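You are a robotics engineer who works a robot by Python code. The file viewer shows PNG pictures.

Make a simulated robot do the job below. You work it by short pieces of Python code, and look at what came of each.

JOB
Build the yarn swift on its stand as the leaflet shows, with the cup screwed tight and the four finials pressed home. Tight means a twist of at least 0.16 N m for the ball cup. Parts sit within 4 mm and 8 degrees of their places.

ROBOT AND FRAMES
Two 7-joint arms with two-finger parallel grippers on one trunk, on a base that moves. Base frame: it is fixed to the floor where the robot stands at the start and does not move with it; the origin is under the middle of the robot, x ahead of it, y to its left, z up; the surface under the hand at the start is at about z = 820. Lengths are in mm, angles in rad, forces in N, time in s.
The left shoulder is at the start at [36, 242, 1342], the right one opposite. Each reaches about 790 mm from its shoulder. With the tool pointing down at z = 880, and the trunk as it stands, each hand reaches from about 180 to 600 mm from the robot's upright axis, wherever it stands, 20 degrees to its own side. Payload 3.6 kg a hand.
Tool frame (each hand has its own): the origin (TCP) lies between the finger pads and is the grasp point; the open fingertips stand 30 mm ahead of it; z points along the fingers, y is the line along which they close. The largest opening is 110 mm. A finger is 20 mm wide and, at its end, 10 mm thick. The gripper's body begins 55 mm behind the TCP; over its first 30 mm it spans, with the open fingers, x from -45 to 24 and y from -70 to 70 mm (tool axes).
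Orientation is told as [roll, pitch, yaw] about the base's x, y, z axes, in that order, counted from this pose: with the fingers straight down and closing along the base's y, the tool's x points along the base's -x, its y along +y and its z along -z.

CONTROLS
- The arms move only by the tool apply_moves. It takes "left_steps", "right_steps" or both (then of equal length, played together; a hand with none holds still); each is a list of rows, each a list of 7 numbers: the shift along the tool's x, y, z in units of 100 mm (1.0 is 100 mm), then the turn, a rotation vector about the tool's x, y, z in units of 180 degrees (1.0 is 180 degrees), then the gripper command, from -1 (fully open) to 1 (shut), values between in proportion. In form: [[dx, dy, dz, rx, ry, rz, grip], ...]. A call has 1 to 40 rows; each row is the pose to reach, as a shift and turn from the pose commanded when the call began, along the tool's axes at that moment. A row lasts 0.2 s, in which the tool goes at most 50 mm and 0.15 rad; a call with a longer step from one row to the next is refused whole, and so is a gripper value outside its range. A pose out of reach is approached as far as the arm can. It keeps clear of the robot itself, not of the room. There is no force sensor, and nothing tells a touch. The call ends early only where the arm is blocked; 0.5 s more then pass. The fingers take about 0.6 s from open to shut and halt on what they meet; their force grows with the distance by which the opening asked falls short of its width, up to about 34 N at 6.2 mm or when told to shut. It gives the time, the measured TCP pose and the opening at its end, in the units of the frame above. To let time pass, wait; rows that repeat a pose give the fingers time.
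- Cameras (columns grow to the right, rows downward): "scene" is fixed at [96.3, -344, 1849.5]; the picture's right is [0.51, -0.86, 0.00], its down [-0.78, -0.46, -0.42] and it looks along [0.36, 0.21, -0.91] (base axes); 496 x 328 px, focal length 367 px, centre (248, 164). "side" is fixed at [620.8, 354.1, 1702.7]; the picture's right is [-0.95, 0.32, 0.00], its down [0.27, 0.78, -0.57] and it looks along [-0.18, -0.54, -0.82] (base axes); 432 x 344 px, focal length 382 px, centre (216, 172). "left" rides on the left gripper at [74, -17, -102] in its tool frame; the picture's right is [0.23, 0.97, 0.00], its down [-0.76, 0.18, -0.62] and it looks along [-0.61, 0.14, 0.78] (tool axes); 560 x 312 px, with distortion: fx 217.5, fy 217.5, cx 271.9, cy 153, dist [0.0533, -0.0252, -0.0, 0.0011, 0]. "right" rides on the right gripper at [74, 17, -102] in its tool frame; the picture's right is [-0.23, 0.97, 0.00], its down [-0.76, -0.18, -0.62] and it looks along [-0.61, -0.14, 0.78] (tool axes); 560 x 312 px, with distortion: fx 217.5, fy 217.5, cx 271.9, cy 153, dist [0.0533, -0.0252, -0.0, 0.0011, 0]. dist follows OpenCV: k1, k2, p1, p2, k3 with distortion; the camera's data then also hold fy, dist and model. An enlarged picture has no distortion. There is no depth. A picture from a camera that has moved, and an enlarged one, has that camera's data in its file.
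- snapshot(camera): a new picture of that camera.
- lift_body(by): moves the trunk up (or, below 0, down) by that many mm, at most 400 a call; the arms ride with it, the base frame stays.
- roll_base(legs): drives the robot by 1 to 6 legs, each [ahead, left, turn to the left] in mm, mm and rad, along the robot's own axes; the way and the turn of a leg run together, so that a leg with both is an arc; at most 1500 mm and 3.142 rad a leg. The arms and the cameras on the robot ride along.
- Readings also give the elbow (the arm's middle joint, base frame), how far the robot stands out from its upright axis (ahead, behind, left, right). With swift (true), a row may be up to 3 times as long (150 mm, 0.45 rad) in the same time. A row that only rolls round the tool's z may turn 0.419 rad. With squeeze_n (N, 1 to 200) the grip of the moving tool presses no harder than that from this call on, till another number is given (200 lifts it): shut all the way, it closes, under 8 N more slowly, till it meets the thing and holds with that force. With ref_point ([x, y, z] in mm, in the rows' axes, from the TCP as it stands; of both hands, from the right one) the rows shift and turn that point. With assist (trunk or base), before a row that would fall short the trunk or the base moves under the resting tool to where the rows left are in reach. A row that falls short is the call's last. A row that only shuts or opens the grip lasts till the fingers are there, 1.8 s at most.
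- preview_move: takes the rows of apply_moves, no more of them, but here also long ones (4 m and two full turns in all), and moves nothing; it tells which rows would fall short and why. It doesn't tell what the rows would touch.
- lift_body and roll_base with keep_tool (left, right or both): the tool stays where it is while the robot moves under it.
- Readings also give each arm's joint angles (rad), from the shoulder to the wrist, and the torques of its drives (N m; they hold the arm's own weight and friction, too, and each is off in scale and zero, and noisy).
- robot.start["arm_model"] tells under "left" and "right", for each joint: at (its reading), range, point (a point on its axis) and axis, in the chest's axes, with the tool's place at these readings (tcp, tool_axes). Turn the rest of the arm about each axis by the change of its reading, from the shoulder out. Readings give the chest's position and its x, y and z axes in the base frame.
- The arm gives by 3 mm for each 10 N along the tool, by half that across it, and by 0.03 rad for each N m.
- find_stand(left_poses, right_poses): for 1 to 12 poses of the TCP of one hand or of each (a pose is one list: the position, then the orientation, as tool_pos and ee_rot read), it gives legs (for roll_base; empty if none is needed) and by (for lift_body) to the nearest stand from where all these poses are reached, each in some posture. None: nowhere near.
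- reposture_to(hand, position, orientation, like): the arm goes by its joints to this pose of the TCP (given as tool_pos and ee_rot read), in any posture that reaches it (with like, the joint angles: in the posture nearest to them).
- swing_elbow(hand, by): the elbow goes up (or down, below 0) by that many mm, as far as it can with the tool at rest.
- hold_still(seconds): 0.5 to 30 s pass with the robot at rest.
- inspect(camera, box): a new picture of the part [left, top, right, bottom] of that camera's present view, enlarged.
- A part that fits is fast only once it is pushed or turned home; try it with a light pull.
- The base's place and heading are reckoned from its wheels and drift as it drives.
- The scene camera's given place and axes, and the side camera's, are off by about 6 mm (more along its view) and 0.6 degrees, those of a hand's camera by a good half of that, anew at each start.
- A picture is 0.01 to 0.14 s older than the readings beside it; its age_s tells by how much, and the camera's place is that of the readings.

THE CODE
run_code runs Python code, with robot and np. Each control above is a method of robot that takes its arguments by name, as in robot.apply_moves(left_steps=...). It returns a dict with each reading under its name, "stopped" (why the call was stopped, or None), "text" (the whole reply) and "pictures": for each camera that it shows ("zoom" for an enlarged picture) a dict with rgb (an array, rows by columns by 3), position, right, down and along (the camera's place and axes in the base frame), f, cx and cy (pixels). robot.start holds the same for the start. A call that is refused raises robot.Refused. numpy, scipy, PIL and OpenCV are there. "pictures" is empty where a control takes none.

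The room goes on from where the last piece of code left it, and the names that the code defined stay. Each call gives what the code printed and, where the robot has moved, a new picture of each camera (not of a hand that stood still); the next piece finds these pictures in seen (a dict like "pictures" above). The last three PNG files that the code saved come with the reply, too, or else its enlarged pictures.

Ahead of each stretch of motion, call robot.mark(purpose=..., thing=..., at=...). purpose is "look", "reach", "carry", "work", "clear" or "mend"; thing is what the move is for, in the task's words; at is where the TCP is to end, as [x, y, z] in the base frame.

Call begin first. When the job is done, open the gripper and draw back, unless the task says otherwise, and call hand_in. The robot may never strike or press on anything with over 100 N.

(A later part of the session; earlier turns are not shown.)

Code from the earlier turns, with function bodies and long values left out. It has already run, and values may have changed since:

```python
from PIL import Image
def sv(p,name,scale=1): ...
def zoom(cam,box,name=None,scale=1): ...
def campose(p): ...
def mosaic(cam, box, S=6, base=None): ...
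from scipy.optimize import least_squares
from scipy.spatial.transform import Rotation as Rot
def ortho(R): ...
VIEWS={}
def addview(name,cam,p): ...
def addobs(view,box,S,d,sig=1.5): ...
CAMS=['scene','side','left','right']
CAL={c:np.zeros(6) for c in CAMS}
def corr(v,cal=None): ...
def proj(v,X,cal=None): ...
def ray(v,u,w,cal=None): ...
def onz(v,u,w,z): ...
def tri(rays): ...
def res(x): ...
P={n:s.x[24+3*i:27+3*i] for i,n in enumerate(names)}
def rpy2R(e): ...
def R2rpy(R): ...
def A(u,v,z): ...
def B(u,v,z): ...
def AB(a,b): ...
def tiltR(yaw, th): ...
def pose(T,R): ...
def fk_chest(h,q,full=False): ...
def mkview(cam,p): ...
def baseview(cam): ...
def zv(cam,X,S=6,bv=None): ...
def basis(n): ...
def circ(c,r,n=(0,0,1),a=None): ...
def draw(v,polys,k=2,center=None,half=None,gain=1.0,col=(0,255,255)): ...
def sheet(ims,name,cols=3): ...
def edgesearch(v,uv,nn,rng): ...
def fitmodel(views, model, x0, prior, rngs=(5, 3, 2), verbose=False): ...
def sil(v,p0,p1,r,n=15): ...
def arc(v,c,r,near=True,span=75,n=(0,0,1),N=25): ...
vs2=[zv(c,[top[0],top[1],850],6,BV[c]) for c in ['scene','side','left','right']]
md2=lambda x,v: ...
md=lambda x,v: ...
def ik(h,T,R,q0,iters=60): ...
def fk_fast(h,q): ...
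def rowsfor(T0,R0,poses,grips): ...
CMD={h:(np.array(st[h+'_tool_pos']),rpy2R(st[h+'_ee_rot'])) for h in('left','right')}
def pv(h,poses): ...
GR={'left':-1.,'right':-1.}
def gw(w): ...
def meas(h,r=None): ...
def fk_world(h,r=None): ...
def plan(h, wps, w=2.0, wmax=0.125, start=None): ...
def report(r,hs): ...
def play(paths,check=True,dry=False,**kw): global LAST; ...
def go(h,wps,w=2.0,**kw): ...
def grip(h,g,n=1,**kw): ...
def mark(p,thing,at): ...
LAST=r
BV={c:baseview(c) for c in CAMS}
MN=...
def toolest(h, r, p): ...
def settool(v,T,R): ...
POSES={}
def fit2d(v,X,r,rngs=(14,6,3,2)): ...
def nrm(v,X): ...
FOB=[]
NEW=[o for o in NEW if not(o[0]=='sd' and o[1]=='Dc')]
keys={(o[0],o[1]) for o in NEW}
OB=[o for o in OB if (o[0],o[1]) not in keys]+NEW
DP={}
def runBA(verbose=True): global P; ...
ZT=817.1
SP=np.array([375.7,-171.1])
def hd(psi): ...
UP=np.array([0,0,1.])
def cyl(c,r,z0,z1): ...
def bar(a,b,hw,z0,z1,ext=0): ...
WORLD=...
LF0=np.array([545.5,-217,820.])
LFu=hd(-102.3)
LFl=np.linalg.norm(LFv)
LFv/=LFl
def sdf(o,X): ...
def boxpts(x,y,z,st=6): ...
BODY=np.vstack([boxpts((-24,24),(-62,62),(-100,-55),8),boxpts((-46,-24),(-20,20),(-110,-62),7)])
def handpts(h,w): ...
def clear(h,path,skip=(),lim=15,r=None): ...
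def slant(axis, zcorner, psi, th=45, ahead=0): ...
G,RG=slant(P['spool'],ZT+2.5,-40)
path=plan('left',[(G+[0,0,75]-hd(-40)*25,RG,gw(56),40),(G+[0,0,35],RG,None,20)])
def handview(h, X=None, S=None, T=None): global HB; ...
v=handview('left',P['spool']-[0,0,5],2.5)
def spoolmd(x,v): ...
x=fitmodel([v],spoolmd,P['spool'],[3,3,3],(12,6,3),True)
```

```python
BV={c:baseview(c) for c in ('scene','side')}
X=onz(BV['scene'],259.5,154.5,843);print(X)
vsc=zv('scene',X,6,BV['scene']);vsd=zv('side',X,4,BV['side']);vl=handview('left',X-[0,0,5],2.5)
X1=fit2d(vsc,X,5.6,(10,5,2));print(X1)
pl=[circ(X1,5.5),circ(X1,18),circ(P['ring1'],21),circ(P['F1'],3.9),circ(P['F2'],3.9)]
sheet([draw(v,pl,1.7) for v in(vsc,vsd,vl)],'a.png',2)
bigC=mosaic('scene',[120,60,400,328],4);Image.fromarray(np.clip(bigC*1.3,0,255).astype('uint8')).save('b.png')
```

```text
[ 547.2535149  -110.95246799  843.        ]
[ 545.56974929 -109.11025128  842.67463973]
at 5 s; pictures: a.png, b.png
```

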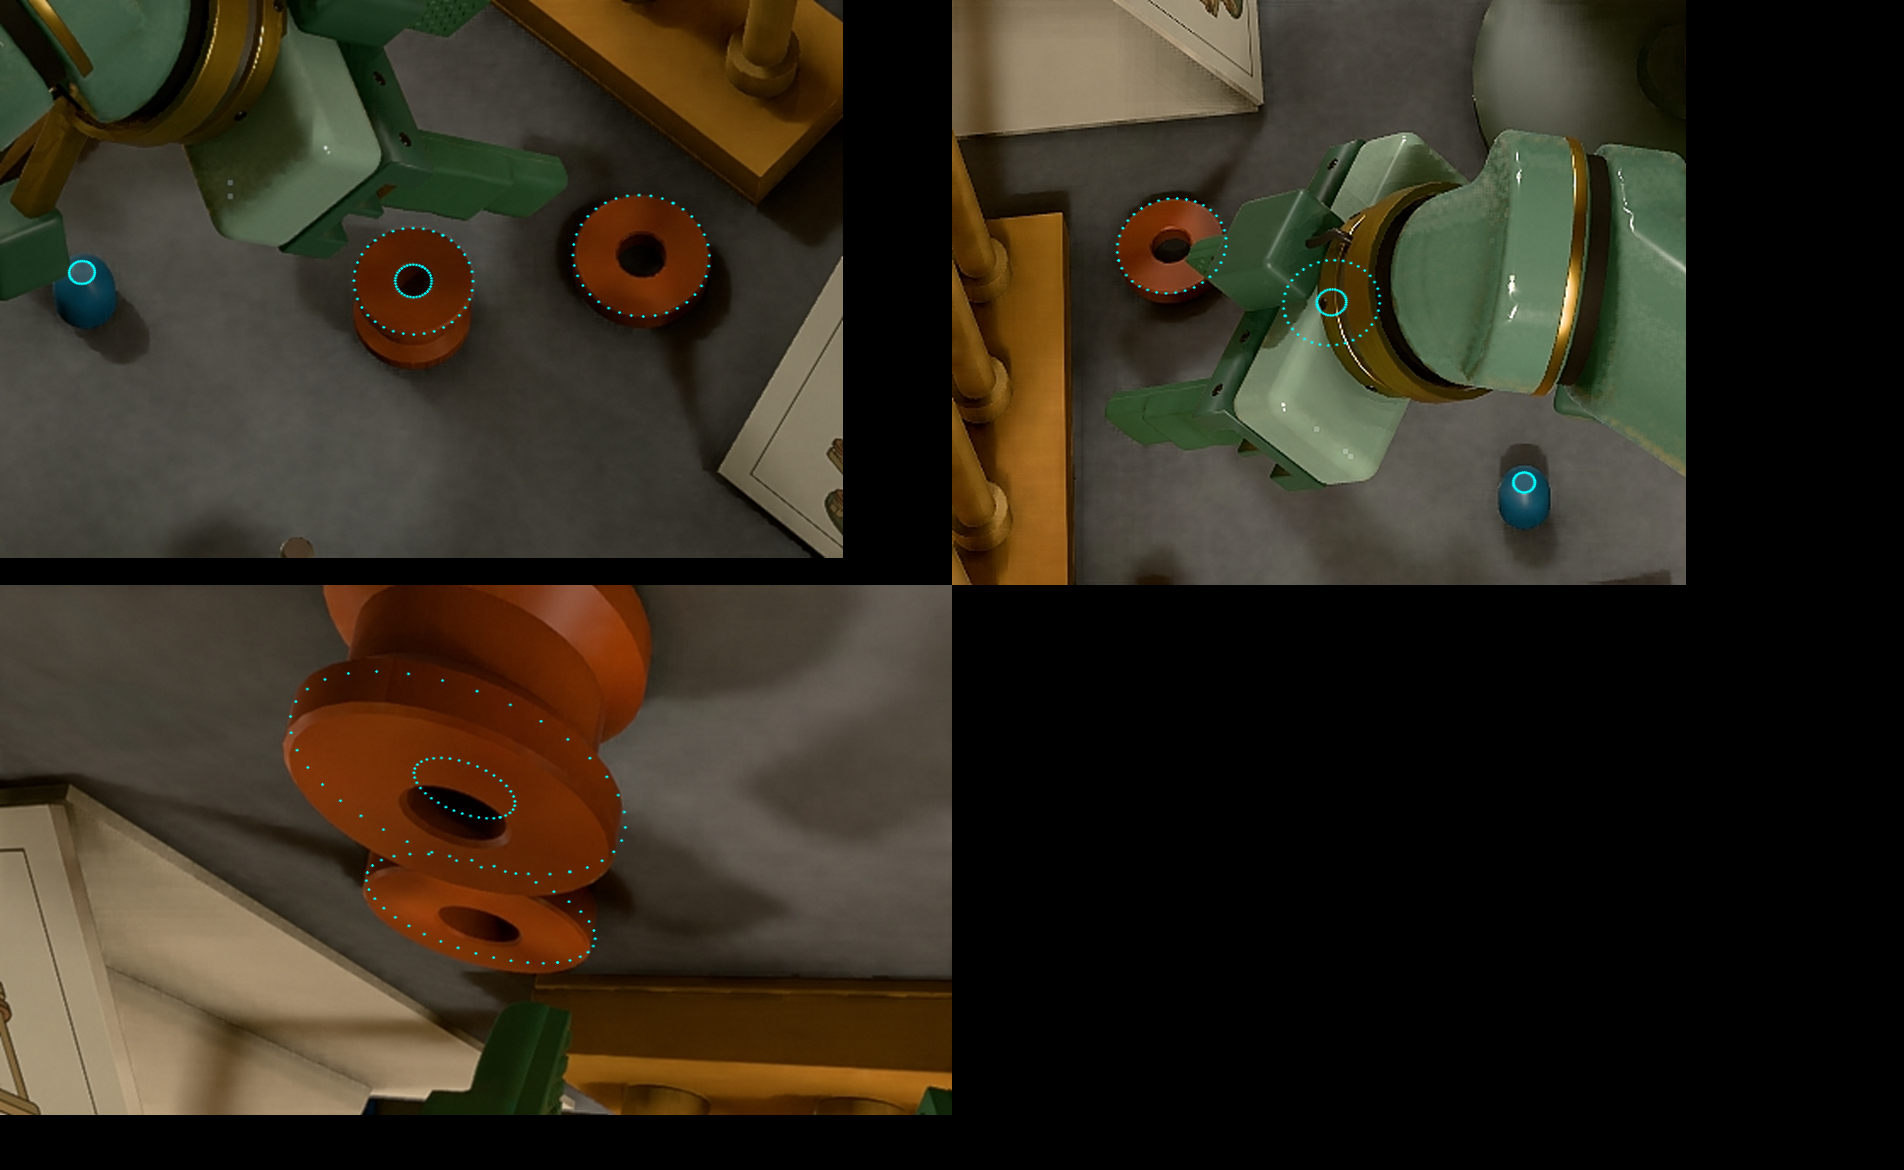

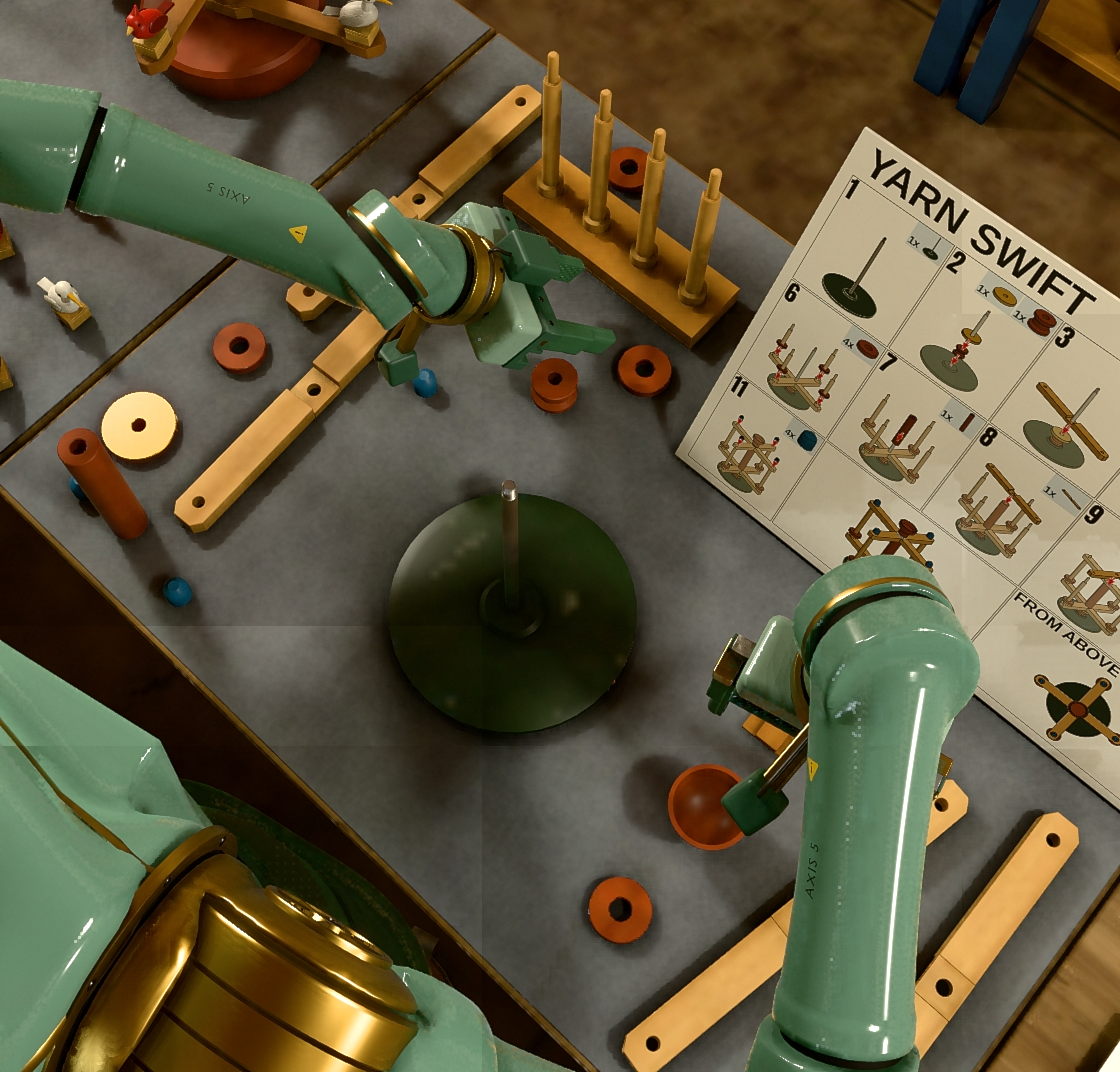

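```python
from scipy.spatial import ConvexHull
def puck(r,z0,z1,c=.7): return [(r-c,z0),(r,z0+c),(r,z1-c),(r-c,z1)]
PROF={'ring':puck(21,-9,0),'brass':puck(29,-8,0),'spool':puck(18,-26,0),'sleeve':puck(14,-142,0),'washer':puck(16,-3,0,.4),'finial':[(8.3,-20.6),(9,-20),(9,-7),(7.2,-2.8),(3.9,0)]}
def hulloff(v,X,prof,n=(0,0,1),N=60):
    n=np.array(n,float);Q=np.vstack([circ(X+n*z,r,n,np.linspace(0,2*np.pi,120,endpoint=False)) for r,z in prof]);uv=proj(v,Q)
    i=ConvexHull(uv).vertices;i=np.r_[i,i[0]];s=np.r_[0,np.cumsum(np.linalg.norm(np.diff(uv[i],axis=0),axis=1))];t=np.linspace(0,s[-1],N)
    return np.stack([np.interp(t,s,Q[i,k]) for k in range(3)],1)-X
def shift2d(v,X,offs,rngs=(16,8,4,2)):
    C,R=corr(v);d=X-C;d/=np.linalg.norm(d);e1=np.cross(d,R[1]);e1/=np.linalg.norm(e1);e2=np.cross(d,e1)
    x=fitmodel([v],lambda x,v:[X+x[0]*e1+x[1]*e2+o for o in offs],[0,0],[5,5],rngs);return X+x[0]*e1+x[1]*e2
P['spool2']=np.array([545.7,-109.0,843.1])
p=robot.snapshot(camera='left')['pictures']['left'];POSES['L2']=('left',)+toolest('left',LAST,p)
ims=[];NEW=[]
for vn,v,n,k in(('L2',handview('left',P['spool2'],2.5),'spool2','spool'),('L2',handview('left',P['ring1'],4),'ring1','ring'),('L2',handview('left',P['F1']-[0,0,8],4),'F1','finial'),('sc',vsc,'spool2','spool'),('sc',vsc,'ring1','ring'),('sd',zv('side',P['ring1'],6),'ring1','ring')):
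    X=P[n]+([0,0,1.8] if vn=='L2' else 0)
    offs=[hulloff(v,X,PROF[k])] if k!='spool' else [hulloff(v,X,puck(18,-6,0)),circ([0,0,0],6.2)]
    X=shift2d(v,X,offs,(10,5,3,2) if vn=='L2' else (3,2));print(vn,n,(X-P[n]).round(2));NEW.append((vn,n)+nrm(v,X)+(1/v['f'],))
    ims.append(draw(v,[X+o for o in offs],2,X,130,1.4))
sheet(ims,'a.png',3)
```

```text
L2 spool2 [ 0.   -0.73  2.92]
L2 ring1 [-0.13 -0.44  2.44]
L2 F1 [ 0.26 -1.55  2.16]
sc spool2 [0.05 0.08 0.04]
sc ring1 [ 0.25 -0.17  0.09]
sd ring1 [ 0.25 -0.13  0.07]
at 5 s; pictures: a.png
```

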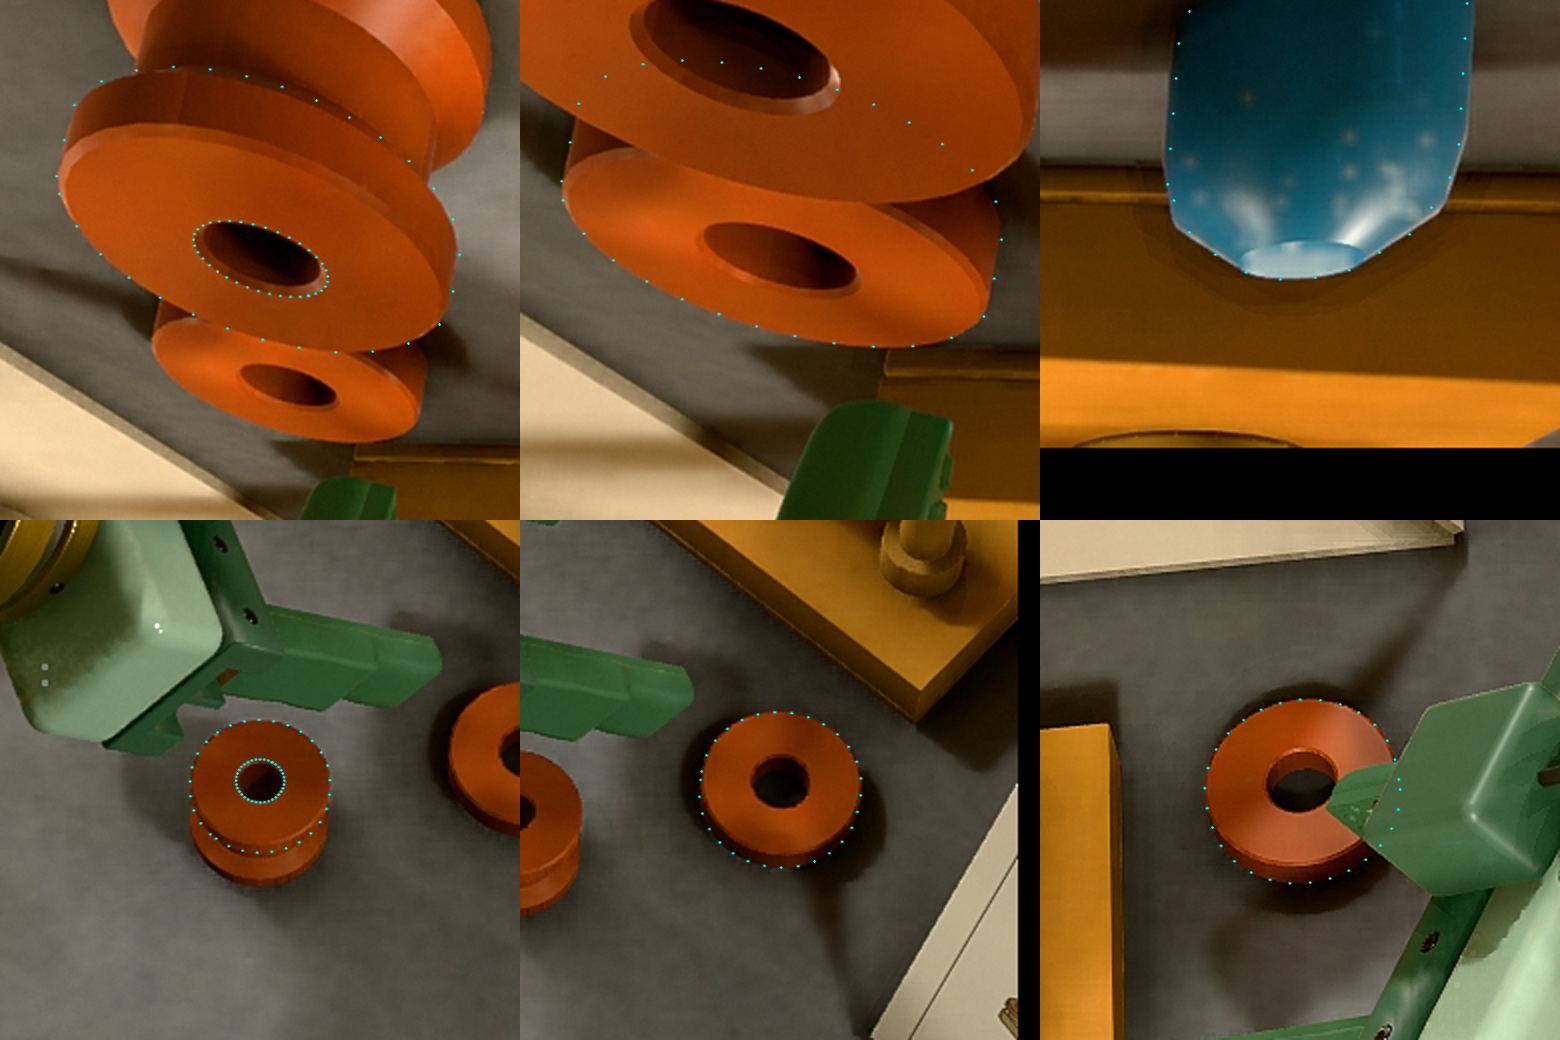

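```python
keys={(o[0],o[1]) for o in NEW};OB=[o for o in OB if (o[0],o[1]) not in keys]+NEW
runBA()
print('tool',POSES['L2'][1]+DP['L2'][:3],'cmd',CMD['left'][0],'fk',fk_world('left')[0])
```

```text
scene [ 0.6 -1.6  2.5] [-0.57  0.4  -0.25]
side [-2.2 -2.4 -1.3] [-0.03 -0.19  0.16]
left [-2.  -2.3 -0.8] [ 0.24  0.23 -0.11]
right [ 3.3 -0.8  7.3] [ 0.33 -0.11  0.21]
L0 [ 0.24 -0.04 -0.59] [ 0.      0.     -0.0001]
R0 [ 0.38 -0.37  0.43] [-0.0004 -0.0002  0.0007]
L1 [ 0.25 -0.35  0.25] [ 0.0001 -0.0003 -0.0004]
R1 [-0.58  0.27  0.46] [ 0.0001 -0.     -0.0002]
L2 [-0.57  0.66 -1.04] [-0.0001  0.0001  0.0001]
hw 9.645098353763226 rms 0.37593510147153214 bad [] finger [ 0.2  0.  -0.2  0.5  0.2 -0.1 -0.2 -0.2  0.2 -0.2  0.6 -0.9 -0.3 -0.
 -0.1  0.6]
{'A1': [327.2, 70.9, 834.1], 'A2': [574.4, 31.9, 834.1], 'Ac': [450.8, 51.4, 826.3], 'B1': [518.8, 100.3, 834.1], 'B2': [763.4, 47.8, 834.1], 'Bc': [641.1, 74.0, 826.3], 'C1': [170.7, -395.5, 834.1], 'C2': [400.9, -493.6, 834.1], 'Cc': [285.8, -444.6, 834.1], 'D1': [172.4, -515.2, 834.1], 'D2': [417.1, -567.5, 834.1], 'Dc': [294.7, -541.3, 834.1], 'F1': [639.9, -13.7, 838.5], 'F2': [499.5, -19.9, 838.5], 'F3': [263.9, 46.9, 838.5], 'F4': [296.0, 156.9, 838.5], 'P1': [697.1, -18.5, 1007.3], 'P2': [686.8, -67.3, 1007.2], 'P3': [676.5, -116.0, 1007.3], 'P4': [666.1, -164.9, 1007.2], 'brass': [357.7, 151.4, 826.5], 'cup': [315.0, -358.9, 860.3], 'foot': [375.8, -171.5, 834.5], 'ring1': [595.7, -162.2, 827.3], 'ring2': [755.3, -61.2, 827.3], 'ring3': [453.0, 123.7, 827.3], 'ring4': [232.8, -338.2, 827.3], 'sleeve': [291.3, 113.0, 959.0], 'spool': [598.4, -102.1, 844.2], 'spool2': [545.5, -109.5, 844.6], 'top': [375.8, -171.4, 1060.3], 'washer': [414.8, -378.9, 829.8]} 250.20860453173012
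tool [589.00607281 -90.68517851 879.9267848 ] cmd [587.92507042 -92.44423581 882.88427125] fk [587.5300873  -91.98306289 879.8175499 ]
at 5 s; pictures: none, as the robot has not moved
```

```python
ZT=818.2;SP=np.array([375.8,-171.45]);WORLD['spool']=cyl(P['spool2'],18,ZT,844)
CMD['left']=(POSES['L2'][1]+DP['L2'][:3],CMD['left'][1])
G,RG=slant(P['spool2'],ZT+2.5,-40)
wps=[(G+[0,0,40],RG,None,25),(G+[0,0,12],RG,None,15),(G,RG,None,8)]
clear('left',plan('left',wps,1.5))
mark('reach','red spool',G);go('left',wps,1.5)
v=handview('left',P['spool2']-[0,0,10],2.5);vsc=zv('scene',P['spool2'])
X=shift2d(v,P['spool2'],[hulloff(v,P['spool2'],puck(18,-6,0)),hulloff(v,P['spool2'],puck(18,-26,-20))],(10,5,3));print(X-P['spool2'],v['T']-G)
T,R=CMD['left'];fl=lambda T,R,w:[[T+R@[-10,sy,0],T+R@[-10,sy,30],T+R@[10,sy,30],T+R@[10,sy,0]] for sy in(-w/2,w/2)]
sheet([draw(v,[X+hulloff(v,X,puck(18,-6,0)),X+hulloff(v,X,puck(18,-26,-20))]+fl(v['T'],v['Rt'],56),1.5,gain=1.4),draw(vsc,[circ(P['spool2'],18)]+fl(T,R,56),1.5,gain=1.4)],'a.png',2)
```

```text
left 8 rows; near: {('finger', 'spool'): (10.0, 7), ('finger', 'table'): (2.5, 7)} ik True q [ 1.34  0.07 -1.9   1.33  0.69 -0.77  1.4 ] elbow [ 353.  236. 1106.]
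left t 7.4 TCP [ 534.2 -103.1  848.8] -cmd [-0.4 -2.7 -0.2] rot err [ 0.0025 -0.0003 -0.0007] w 55.7 elbow [352.4, 235.2, 1102.3] q [1.339, 0.068, -1.897, 1.333, 0.693, -0.782, 1.401] tau [14.99, -2.46, 6.46, 1.83, -0.64, 0.29, 0.08] chest [42.4, -1.1, 1221.7]
[-0.61251334 -0.97114265 -0.12777871] [-0.02821364 -2.62046012  1.2519924 ]
at 7 s; pictures: scene, left, side, a.png
```

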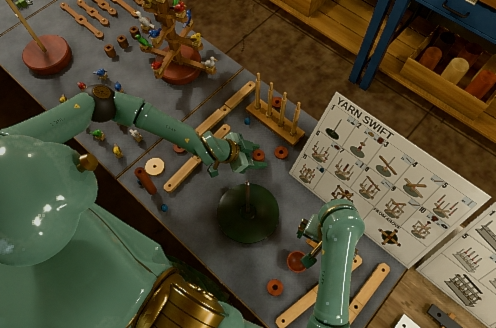

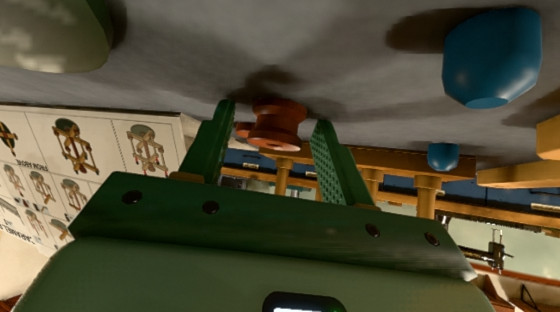

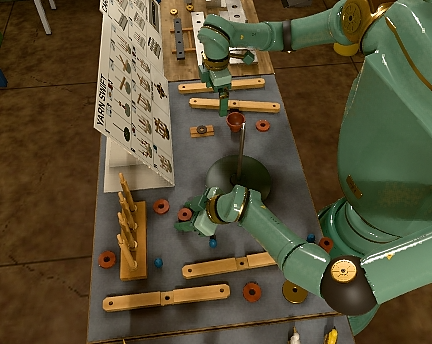

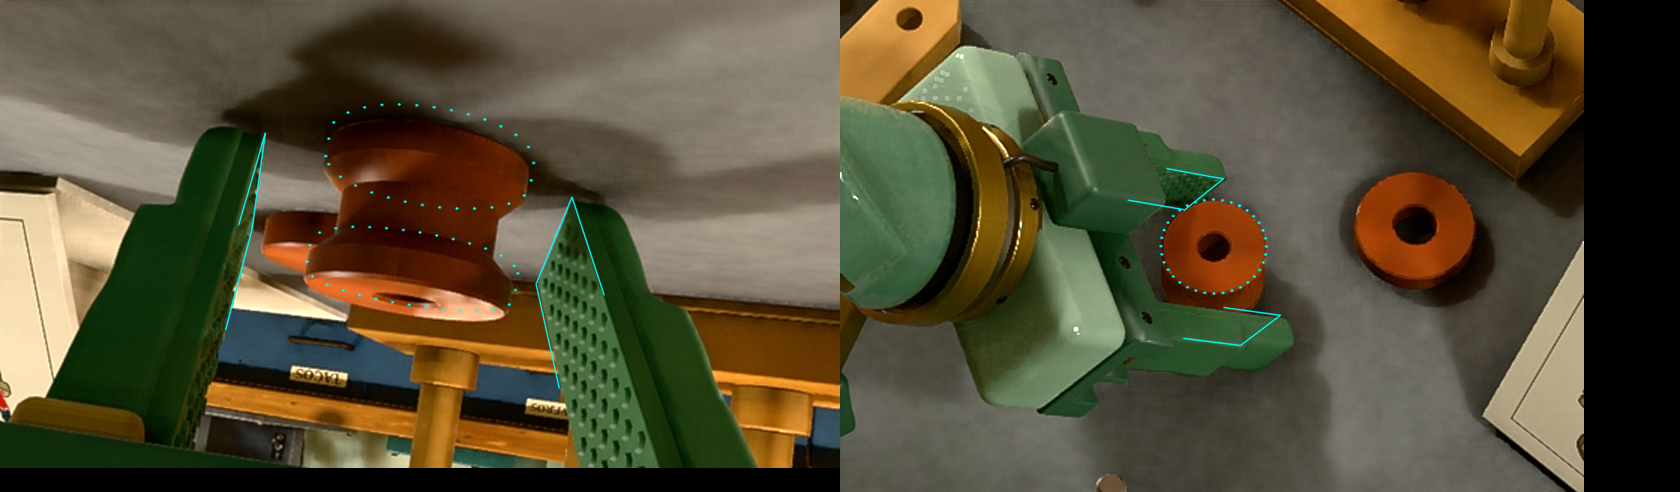

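```python
grip('left',1,1,squeeze_n=20)
del WORLD['spool']
H,RH=slant(SP,1060.3+7+2,-45)
wps=[(G+[0,0,40],RG,None,25),(G+[-40,0,190],None,None,45),(H+[45,12,22],RH,None,40),(H+[0,0,12],RH,None,25),(H,RH,None,10)]
path=plan('left',wps);clear('left',path,lim=25)
mark('carry','red spool',H);go('left',wps)
v=handview('left',np.r_[SP,1066],3);vsc=zv('scene',np.r_[SP,1075]);vsd=zv('side',np.r_[SP,1075])
X=np.r_[SP,1067.3+26]
pl=[circ(X,18),circ(X,5.5),circ(X-[0,0,26],18),circ(np.r_[SP,1060.3],2.9),circ(np.r_[SP,1045],5)]
sheet([draw(u,pl,1.5,gain=1.3) for u in(v,vsc,vsd)],'a.png',2)
```

```text
left t 8.5 TCP [ 533.5 -101.1  849.5] -cmd [-1.1 -0.7  0.5] rot err [ 0.0013 -0.0006 -0.0015] w 34.1 elbow [351.5, 233.9, 1107.9] q [1.34, 0.068, -1.895, 1.332, 0.698, -0.782, 1.398] tau [13.32, -3.15, 6.01, 2.0, -0.55, 0.41, 0.1] chest [42.4, -1.0, 1221.8]
left 14 rows; near: {('finger', 'table'): (8.9, 0), ('finger', 'spindle'): (9.3, 13)} ik True q [ 1.91 -0.03 -1.68  2.01  1.32 -1.41  1.87] elbow [ 366.  202. 1285.]
left t 11.8 TCP [ 364.9 -162.7 1099.4] -cmd [-0.9 -1.2  1.8] rot err [-0.0043  0.0007 -0.0021] w 34.1 elbow [361.9, 201.2, 1287.4] q [1.911, -0.04, -1.686, 2.004, 1.321, -1.401, 1.876] tau [11.13, 1.0, 7.01, -1.12, -0.95, 0.1, 0.05] chest [42.2, -1.1, 1222.2]
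at 12 s; pictures: scene, left, side, a.png
```

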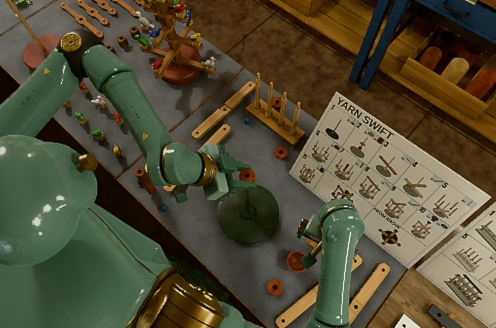

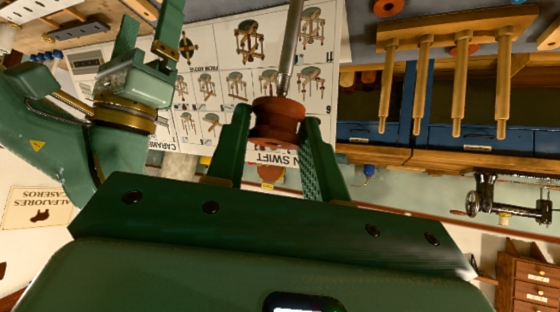

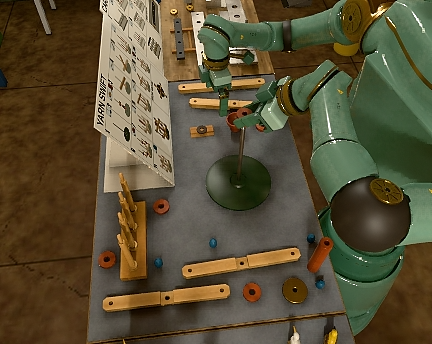

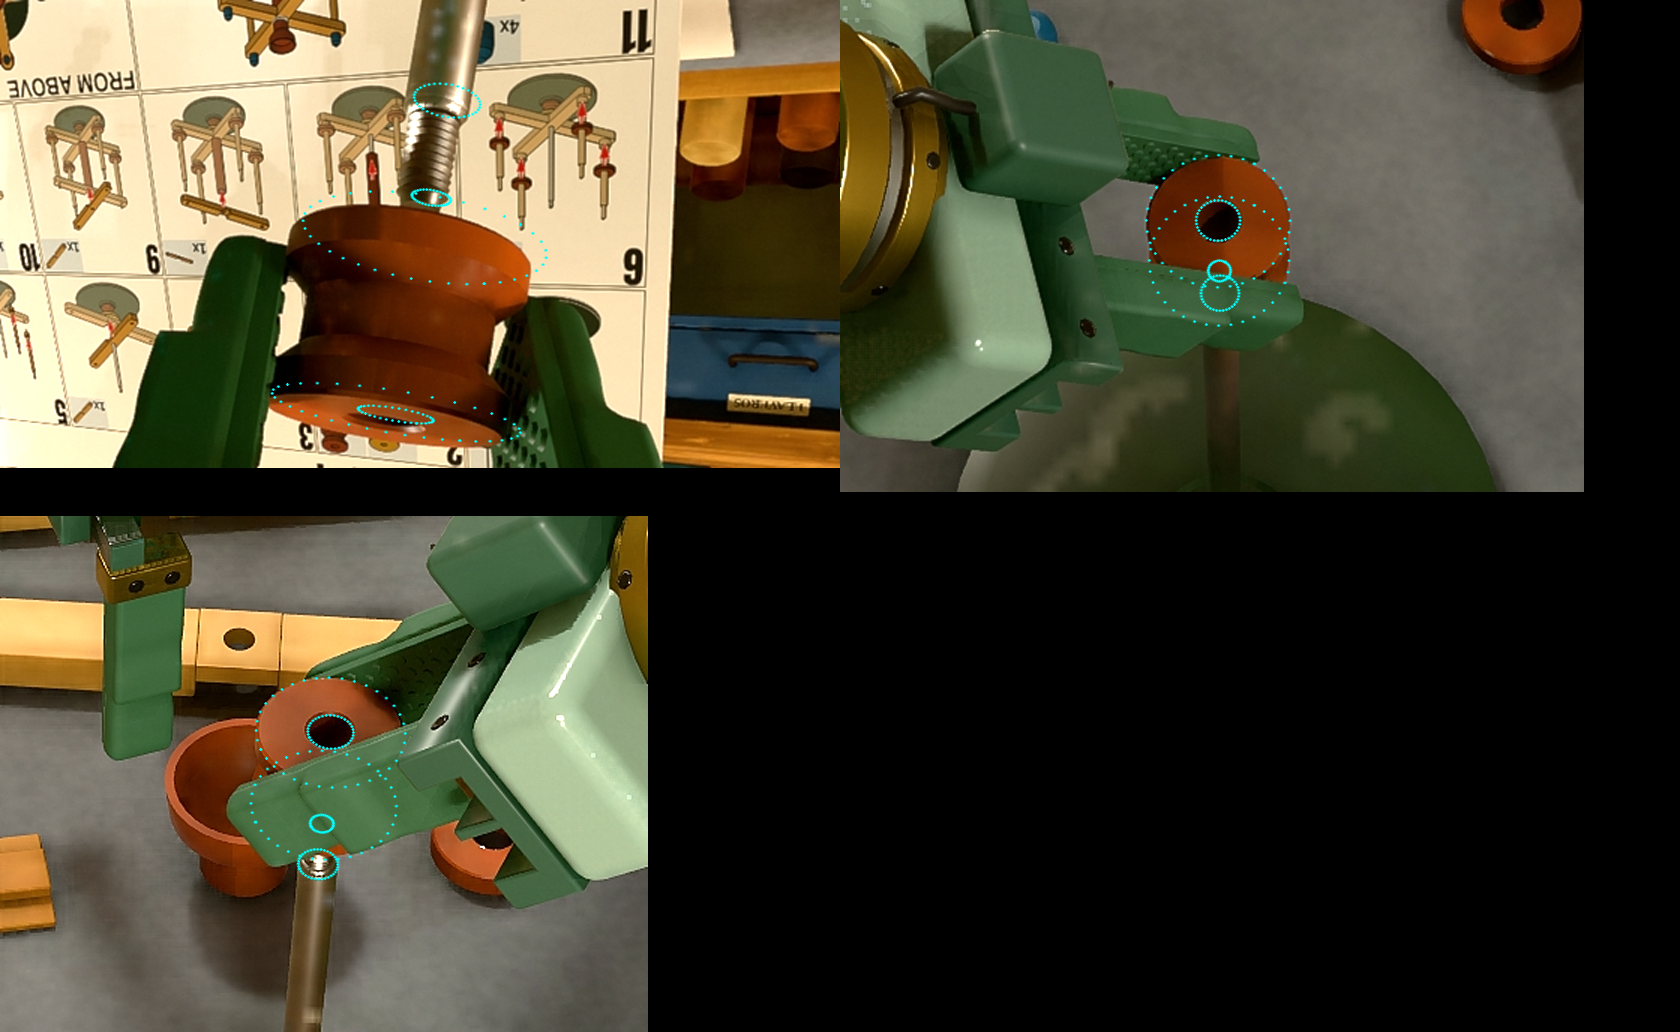

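```python
def spindle_md(v,z0=1010,z1=1042):
    return sil(v,np.r_[SP,z0],np.r_[SP,z1],5,14)+[arc(v,np.r_[SP,1060.3],2.9,False,70,N=8)]
def lock(v,edges,rngs=(14,6,3),prior=(1.5,1.5,1.5),verbose=True):
    # shift a hand view so that fixed, known edges fit; returns the shift of the tool
    x=fitmodel([v],lambda x,u:[e-x for e in edges],[0,0,0],prior,rngs)
    settool(v,v['T']+x,v['Rt'])
    if verbose: print('  hand view shift',x.round(2))
    return x
v=handview('left',np.r_[SP,1070],2.6,T=(CMD['left'][0],meas('left')[1]))
lock(v,spindle_md(v,1032,1043)+sil(v,np.r_[SP,1049],np.r_[SP,1057],3.9,6)+[arc(v,np.r_[SP,1060.3],2.9,True,70,N=8)])
def nvec(a,b): return np.array([a,b,1])/np.linalg.norm([a,b,1])
def md(x,u):
    X=x[:3];n=nvec(x[3],x[4]);h=x[5]
    if u['cam']=='left':
        return [arc(u,X-n*.7,18,True,60,n),arc(u,X,17.3,False,70,n),arc(u,X-n*(h-.7),18,True,70,n)]+sil(u,X-n*(h-1),X-n*(h-5),18,4,)+sil(u,X-n*1,X-n*5,18,4)
    return [circ(X-n*.7,5.5,n),arc(u,X-n*.5,17.9,False,70,n)]
x=fitmodel([v,vsc,vsd],md,[SP[0],SP[1],1093.3,0,0,24.5],[2,2,2,.1,.1,2],(8,4,2,2),True);print(x.round(3),x[:2]-SP,'bottom',(x[:3]-nvec(*x[3:5])*x[5])[:2]-SP)
sheet([draw(u,md(x,u)+spindle_md(u,1032,1043),1.7,gain=1.5) for u in(v,vsc,vsd)],'a.png',2)
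```

```text
hand view shift [-1.78  0.96  0.88]
  med res 0.41 n 287 / 293
[ 3.75811e+02 -1.71645e+02  1.09378e+03  2.30000e-02 -8.00000e-03
  2.70550e+01] [ 0.01062141 -0.19497219] bottom [-0.62390567  0.01346181]
at 12 s; pictures: a.png
```

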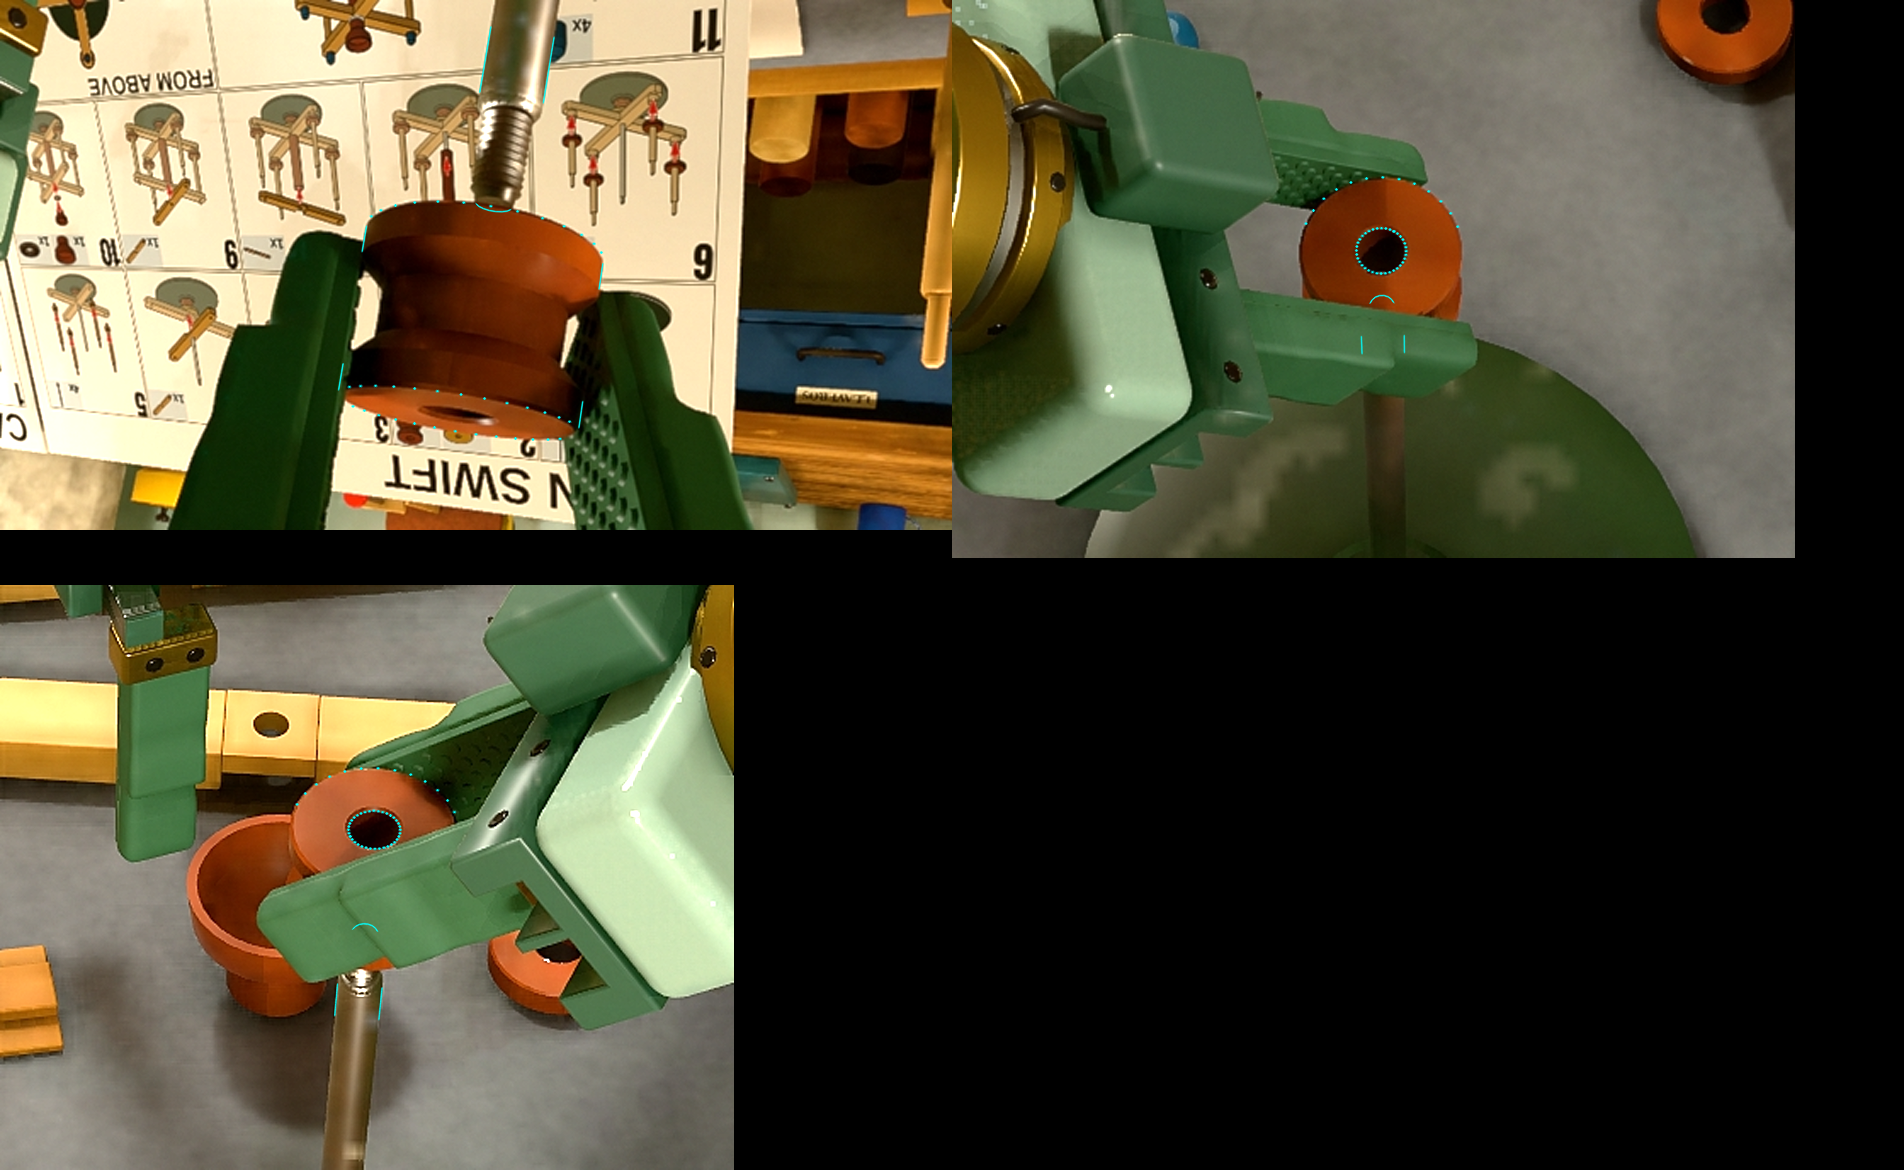

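```python
H1=H+[.3,.1,0];E=H1-[0,0,232.3]
wps=[(H1-[0,0,5],RH,None,6),(H1-[0,0,32],RH,None,7),(E+[0,0,15],RH,None,22),(E,RH,None,7)]
clear('left',plan('left',wps,1.5),lim=25)
mark('carry','red spool',E);go('left',wps,1.5)
X=np.r_[SP,834.5+26]
v=handview('left',X-[0,0,13],3,T=(CMD['left'][0],meas('left')[1]));vsc=zv('scene',X);vsd=zv('side',X)
pl=[circ(X,18),circ(X-[0,0,26],18),circ(X-[0,0,26],20)]
sheet([draw(u,pl+sil(u,np.r_[SP,865],np.r_[SP,1000],5),1.5,gain=1.6) for u in(v,vsc,vsd)],'a.png',2)
```

```text
left 17 rows; near: {('finger', 'spindle'): (-4.5, 16), ('body', 'spindle'): (20.3, 16), ('finger', 'stand'): (8.0, 16), ('finger', 'table'): (18.8, 16)} ik True q [ 1.41 -0.11 -2.08  1.74  0.65 -1.22  1.96] elbow [ 354.  182. 1123.]
left t 15.6 TCP [ 366.4 -161.6  865.8] -cmd [ 0.3 -0.2  0.5] rot err [-0.0036  0.0014  0.0009] w 33.9 elbow [351.7, 178.3, 1126.2] q [1.421, -0.12, -2.093, 1.733, 0.653, -1.215, 1.981] tau [11.86, -2.02, 6.71, 2.12, -0.86, -0.11, 0.08] chest [42.2, -1.2, 1222.2]
at 16 s; pictures: scene, left, side, a.png
```

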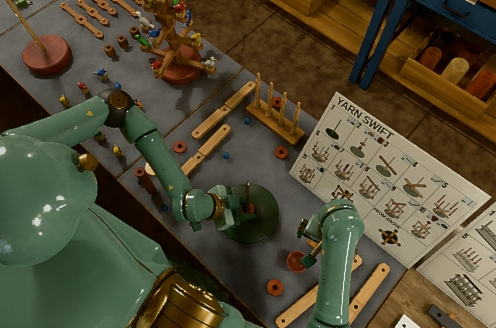

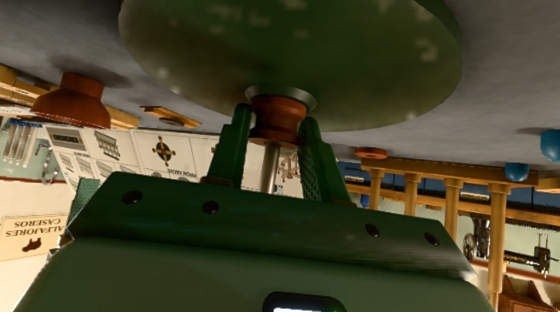

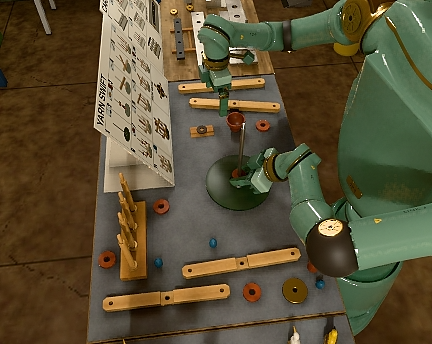

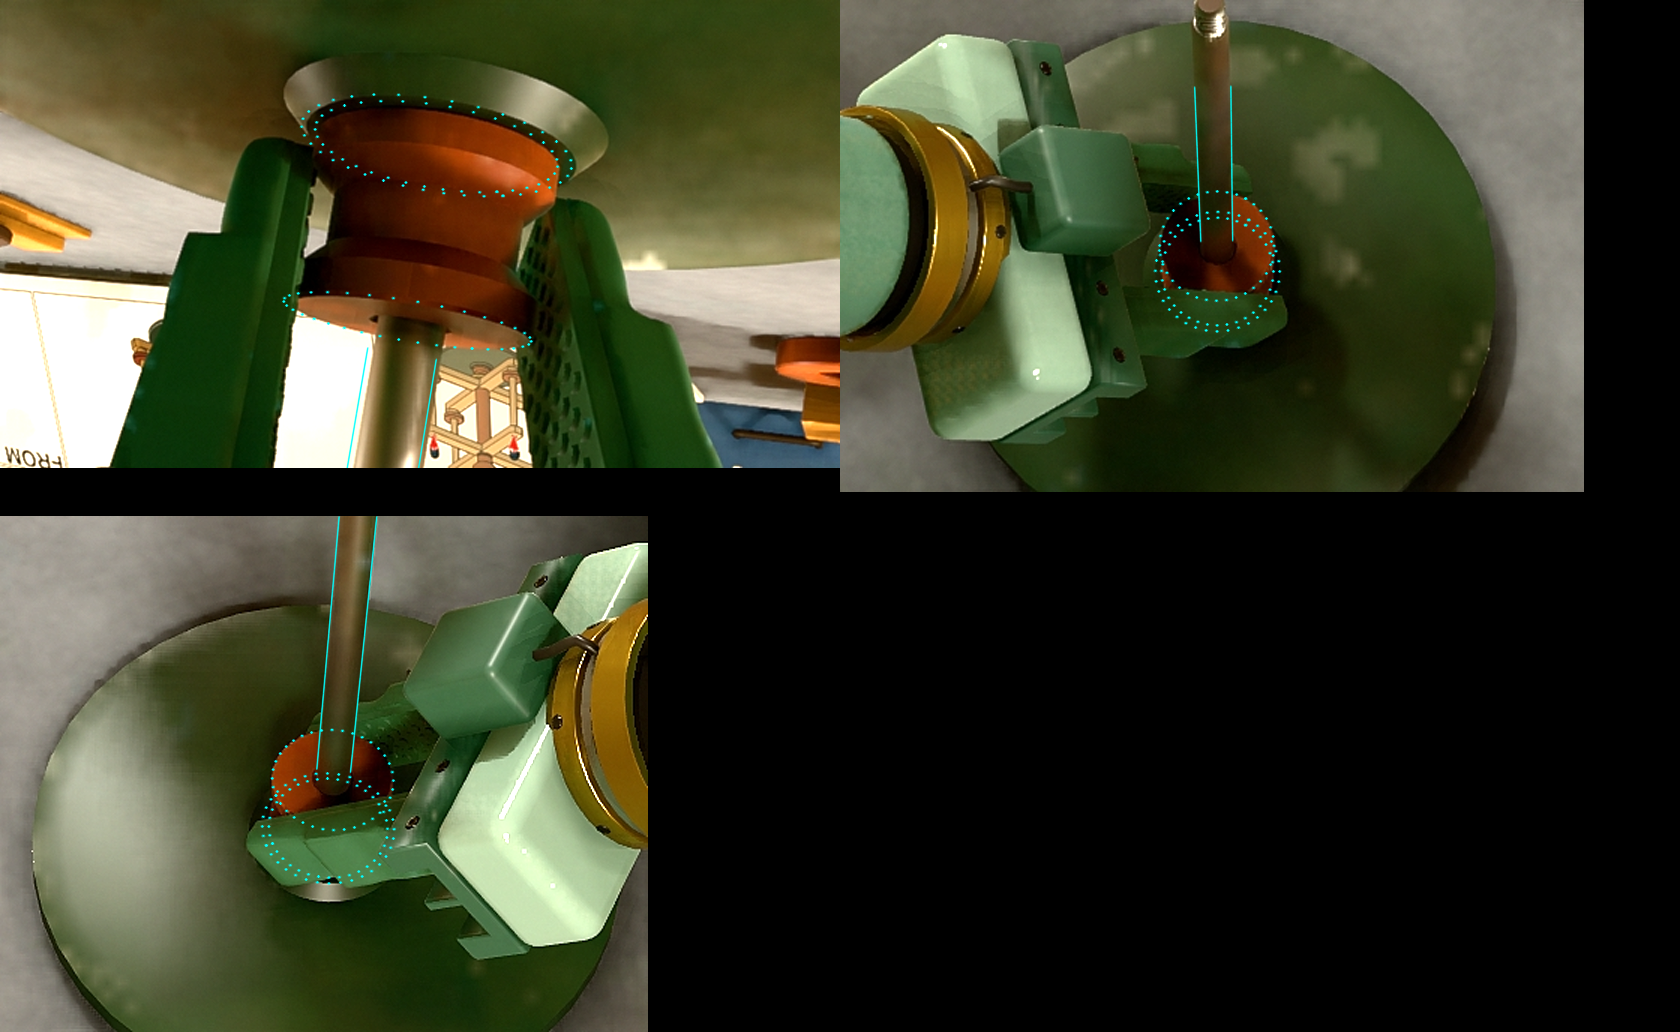

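```python
WORLD.pop('birds',None)
for i,(u,w) in enumerate([(350,452),(408,402),(297,402),(352,352),(243,352),(297,305),(193,303),(250,262),(352,270)]):
    X=onz(VIEWS['sc'],u/3,w/3,845);WORLD['bird%d'%i]=cyl(X,25,ZT,872);print(X.round(0),end=' ')
WORLD['spool']=cyl(SP,18,834,860.5)
_clear0=clear
def clear(h,path,skip=(),lim=15,w=None): _clear0(h,path if w is None else [(T,R,gw(w)) for T,R,g in path],skip,lim)
for psi in(-30,-45,-60,-75):
    G,RG=slant(P['brass'],ZT+2,psi);print(psi,end=' ');clear('left',[(G+[0,0,z],RG,gw(76)) for z in(120,80,40,0)],lim=25)
```

```text
[337. 276. 845.] [414. 260. 845.] [355. 362. 845.] [433. 351. 845.] [374. 453. 845.] [450. 442. 845.] [395. 543. 845.] [469. 526. 845.] [517. 419. 845.] -30 left 4 rows; near: {('finger', 'sleeve'): (-1.0, 3), ('body', 'sleeve'): (-9.2, 2), ('finger', 'brass'): (8.3, 3), ('finger', 'F4'): (21.8, 3), ('finger', 'armA'): (19.7, 3), ('finger', 'bird0'): (23.9, 3), ('finger', 'table'): (2.0, 3), ('body', 'bird0'): (11.4, 3)} ik False q [ 1.45  0.84 -2.4   2.33  0.06 -1.21  2.13] elbow [ 272.  461. 1146.]
-45 left 4 rows; near: {('finger', 'sleeve'): (6.8, 1), ('body', 'sleeve'): (5.5, 3), ('finger', 'brass'): (8.5, 3), ('finger', 'F4'): (13.4, 3), ('finger', 'armA'): (22.4, 3), ('finger', 'bird0'): (21.8, 3), ('finger', 'table'): (2.0, 3), ('body', 'bird0'): (5.9, 3)} ik False q [ 1.54  0.93 -2.45  2.28 -0.11 -0.8   1.86] elbow [ 258.  479. 1167.]
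-60 left 4 rows; near: {('finger', 'sleeve'): (10.0, 1), ('body', 'sleeve'): (24.2, 2), ('finger', 'brass'): (8.8, 3), ('finger', 'F4'): (5.6, 3), ('finger', 'table'): (2.0, 3), ('body', 'bird0'): (15.2, 3), ('body', 'bird1'): (16.4, 3), ('flange', 'bird0'): (18.2, 3), ('cam', 'bird0'): (24.8, 3)} ik True q [ 1.53  1.01 -2.37  2.19 -0.07 -0.4   1.4 ] elbow [ 238.  495. 1172.]
-75 left 4 rows; near: {('finger', 'sleeve'): (12.6, 3), ('cam', 'bird0'): (-5.9, 3), ('finger', 'brass'): (9.0, 3), ('finger', 'F4'): (2.0, 3), ('finger', 'bird1'): (17.9, 3), ('finger', 'table'): (2.0, 3), ('body', 'bird0'): (20.8, 3), ('body', 'bird1'): (4.2, 3), ('flange', 'bird0'): (13.3, 3), ('bracket', 'bird0'): (1.0, 3)} ik True q [ 1.59  1.   -2.36  2.08  0.9  -0.1   0.15] elbow [ 244.  492. 1181.]
at 16 s; pictures: none, as the robot has not moved
```

```python
G,RG=slant(P['brass'],ZT+2,-60)
T0,R0_=CMD['left']
wpsA=[(T0-hd(-45)*35+UP*25,RH,None,20)]
wpsB=[(T0-hd(-45)*55+UP*90+[10,20,0],RH,gw(76),45),(np.array([360,20,1020.]),tiltR(-52,45),None,45),(G+[4,-10,150],RG,None,45),(G+[0,0,70],RG,None,35),(G+[0,0,22],RG,None,18)]
GR['left']=gw(56);path=plan('left',wpsA+wpsB);GR['left']=1
clear('left',path,lim=25);play({'left':path+[(G,RG,gw(76))]},dry=True)
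```

```text
left 17 rows; near: {('finger', 'spindle'): (22.9, 0), ('finger', 'stand'): (11.2, 0), ('finger', 'spool'): (9.7, 0), ('finger', 'table'): (22.0, 0), ('body', 'spindle'): (24.7, 0), ('finger', 'sleeve'): (9.4, 12), ('body', 'sleeve'): (24.2, 14), ('finger', 'brass'): (18.9, 16), ('finger', 'F4'): (22.6, 16)} ik False q [ 1.52  1.08 -2.28  2.25  0.2  -0.41  1.12] elbow [ 222.  506. 1174.]
18 rows: left hand would fall short: row 9, 10, 11 (row 9: joint 4 at its end (1 is at the shoulder); short by 10.0 mm and 0.017 rad; another posture of the arm reaches the last pose; with assist the robot looks for a place from which the rows are in reach)
at 16 s; pictures: scene, side
```

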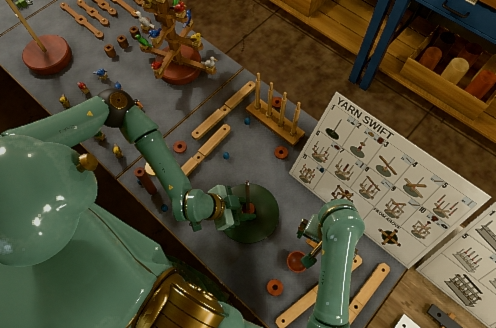

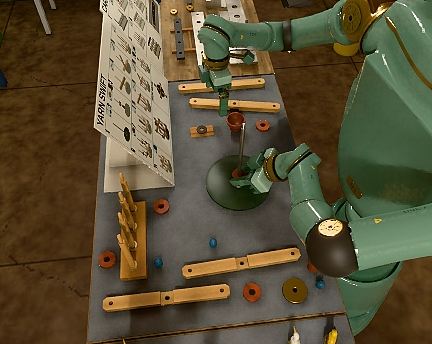

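```python
wpsA=[(T0-hd(-45)*28+UP*25,RH,None,18)]
wpsB=[(np.array([365,-85,910.]),tiltR(-52,45),gw(76),40),(np.array([405,20,915.]),tiltR(-62,45),None,45),(np.array([400,140,910.]),RG,None,45),(G+[6,0,45],RG,None,30),(G+[0,0,20],RG,None,15)]
GR['left']=gw(56);path=plan('left',wpsA+wpsB);GR['left']=1
clear('left',path,lim=25);play({'left':path+[(G,RG,gw(76))]},dry=True)
H,RH2=slant(SP,1060.3+7+2,-45)
wc=[(G+[0,0,25],RG,None,20),(G+[45,-25,70],RG,None,40),(np.array([420,20,1000.]),tiltR(-52,45),None,45),(H+[15,50,15],RH2,None,45),(H+[0,0,12],RH2,None,25),(H,RH2,None,10)]
p2=plan('left',wc,start=(G,RG));clear('left',p2,lim=25,w=58);play({'left':path+[(G,RG,gw(76))]+p2},dry=True)
```

```text
left 15 rows; near: {('finger', 'spindle'): (21.0, 2), ('finger', 'stand'): (11.1, 0), ('finger', 'spool'): (9.7, 0), ('finger', 'table'): (21.9, 0), ('body', 'spindle'): (23.7, 0), ('wrist', 'sleeve'): (21.9, 6), ('cam', 'sleeve'): (-17.1, 6), ('bracket', 'sleeve'): (-4.1, 6), ('body', 'sleeve'): (6.8, 8), ('finger', 'sleeve'): (10.0, 14), ('finger', 'brass'): (17.1, 14), ('finger', 'F4'): (21.3, 14), ('body', 'bird1'): (24.6, 14)} ik True q [ 1.64  1.02 -2.43  2.25 -0.03 -0.41  1.4 ] elbow [ 240.  497. 1190.]
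16 rows: every row is in reach
left 16 rows; near: {('finger', 'sleeve'): (18.9, 0), ('finger', 'brass'): (-0.1, 0), ('finger', 'F4'): (9.7, 0), ('finger', 'table'): (7.2, 0), ('body', 'sleeve'): (16.0, 4), ('body', 'bird0'): (19.3, 0), ('body', 'bird1'): (16.8, 0), ('flange', 'bird0'): (23.0, 0), ('cam', 'bird0'): (24.6, 1), ('finger', 'spindle'): (24.3, 12)} ik True q [ 2.6  -0.28 -2.12  2.01  1.13 -0.62  2.22] elbow [ 253.  131. 1443.]
32 rows: every row is in reach
at 16 s; pictures: scene, side
```

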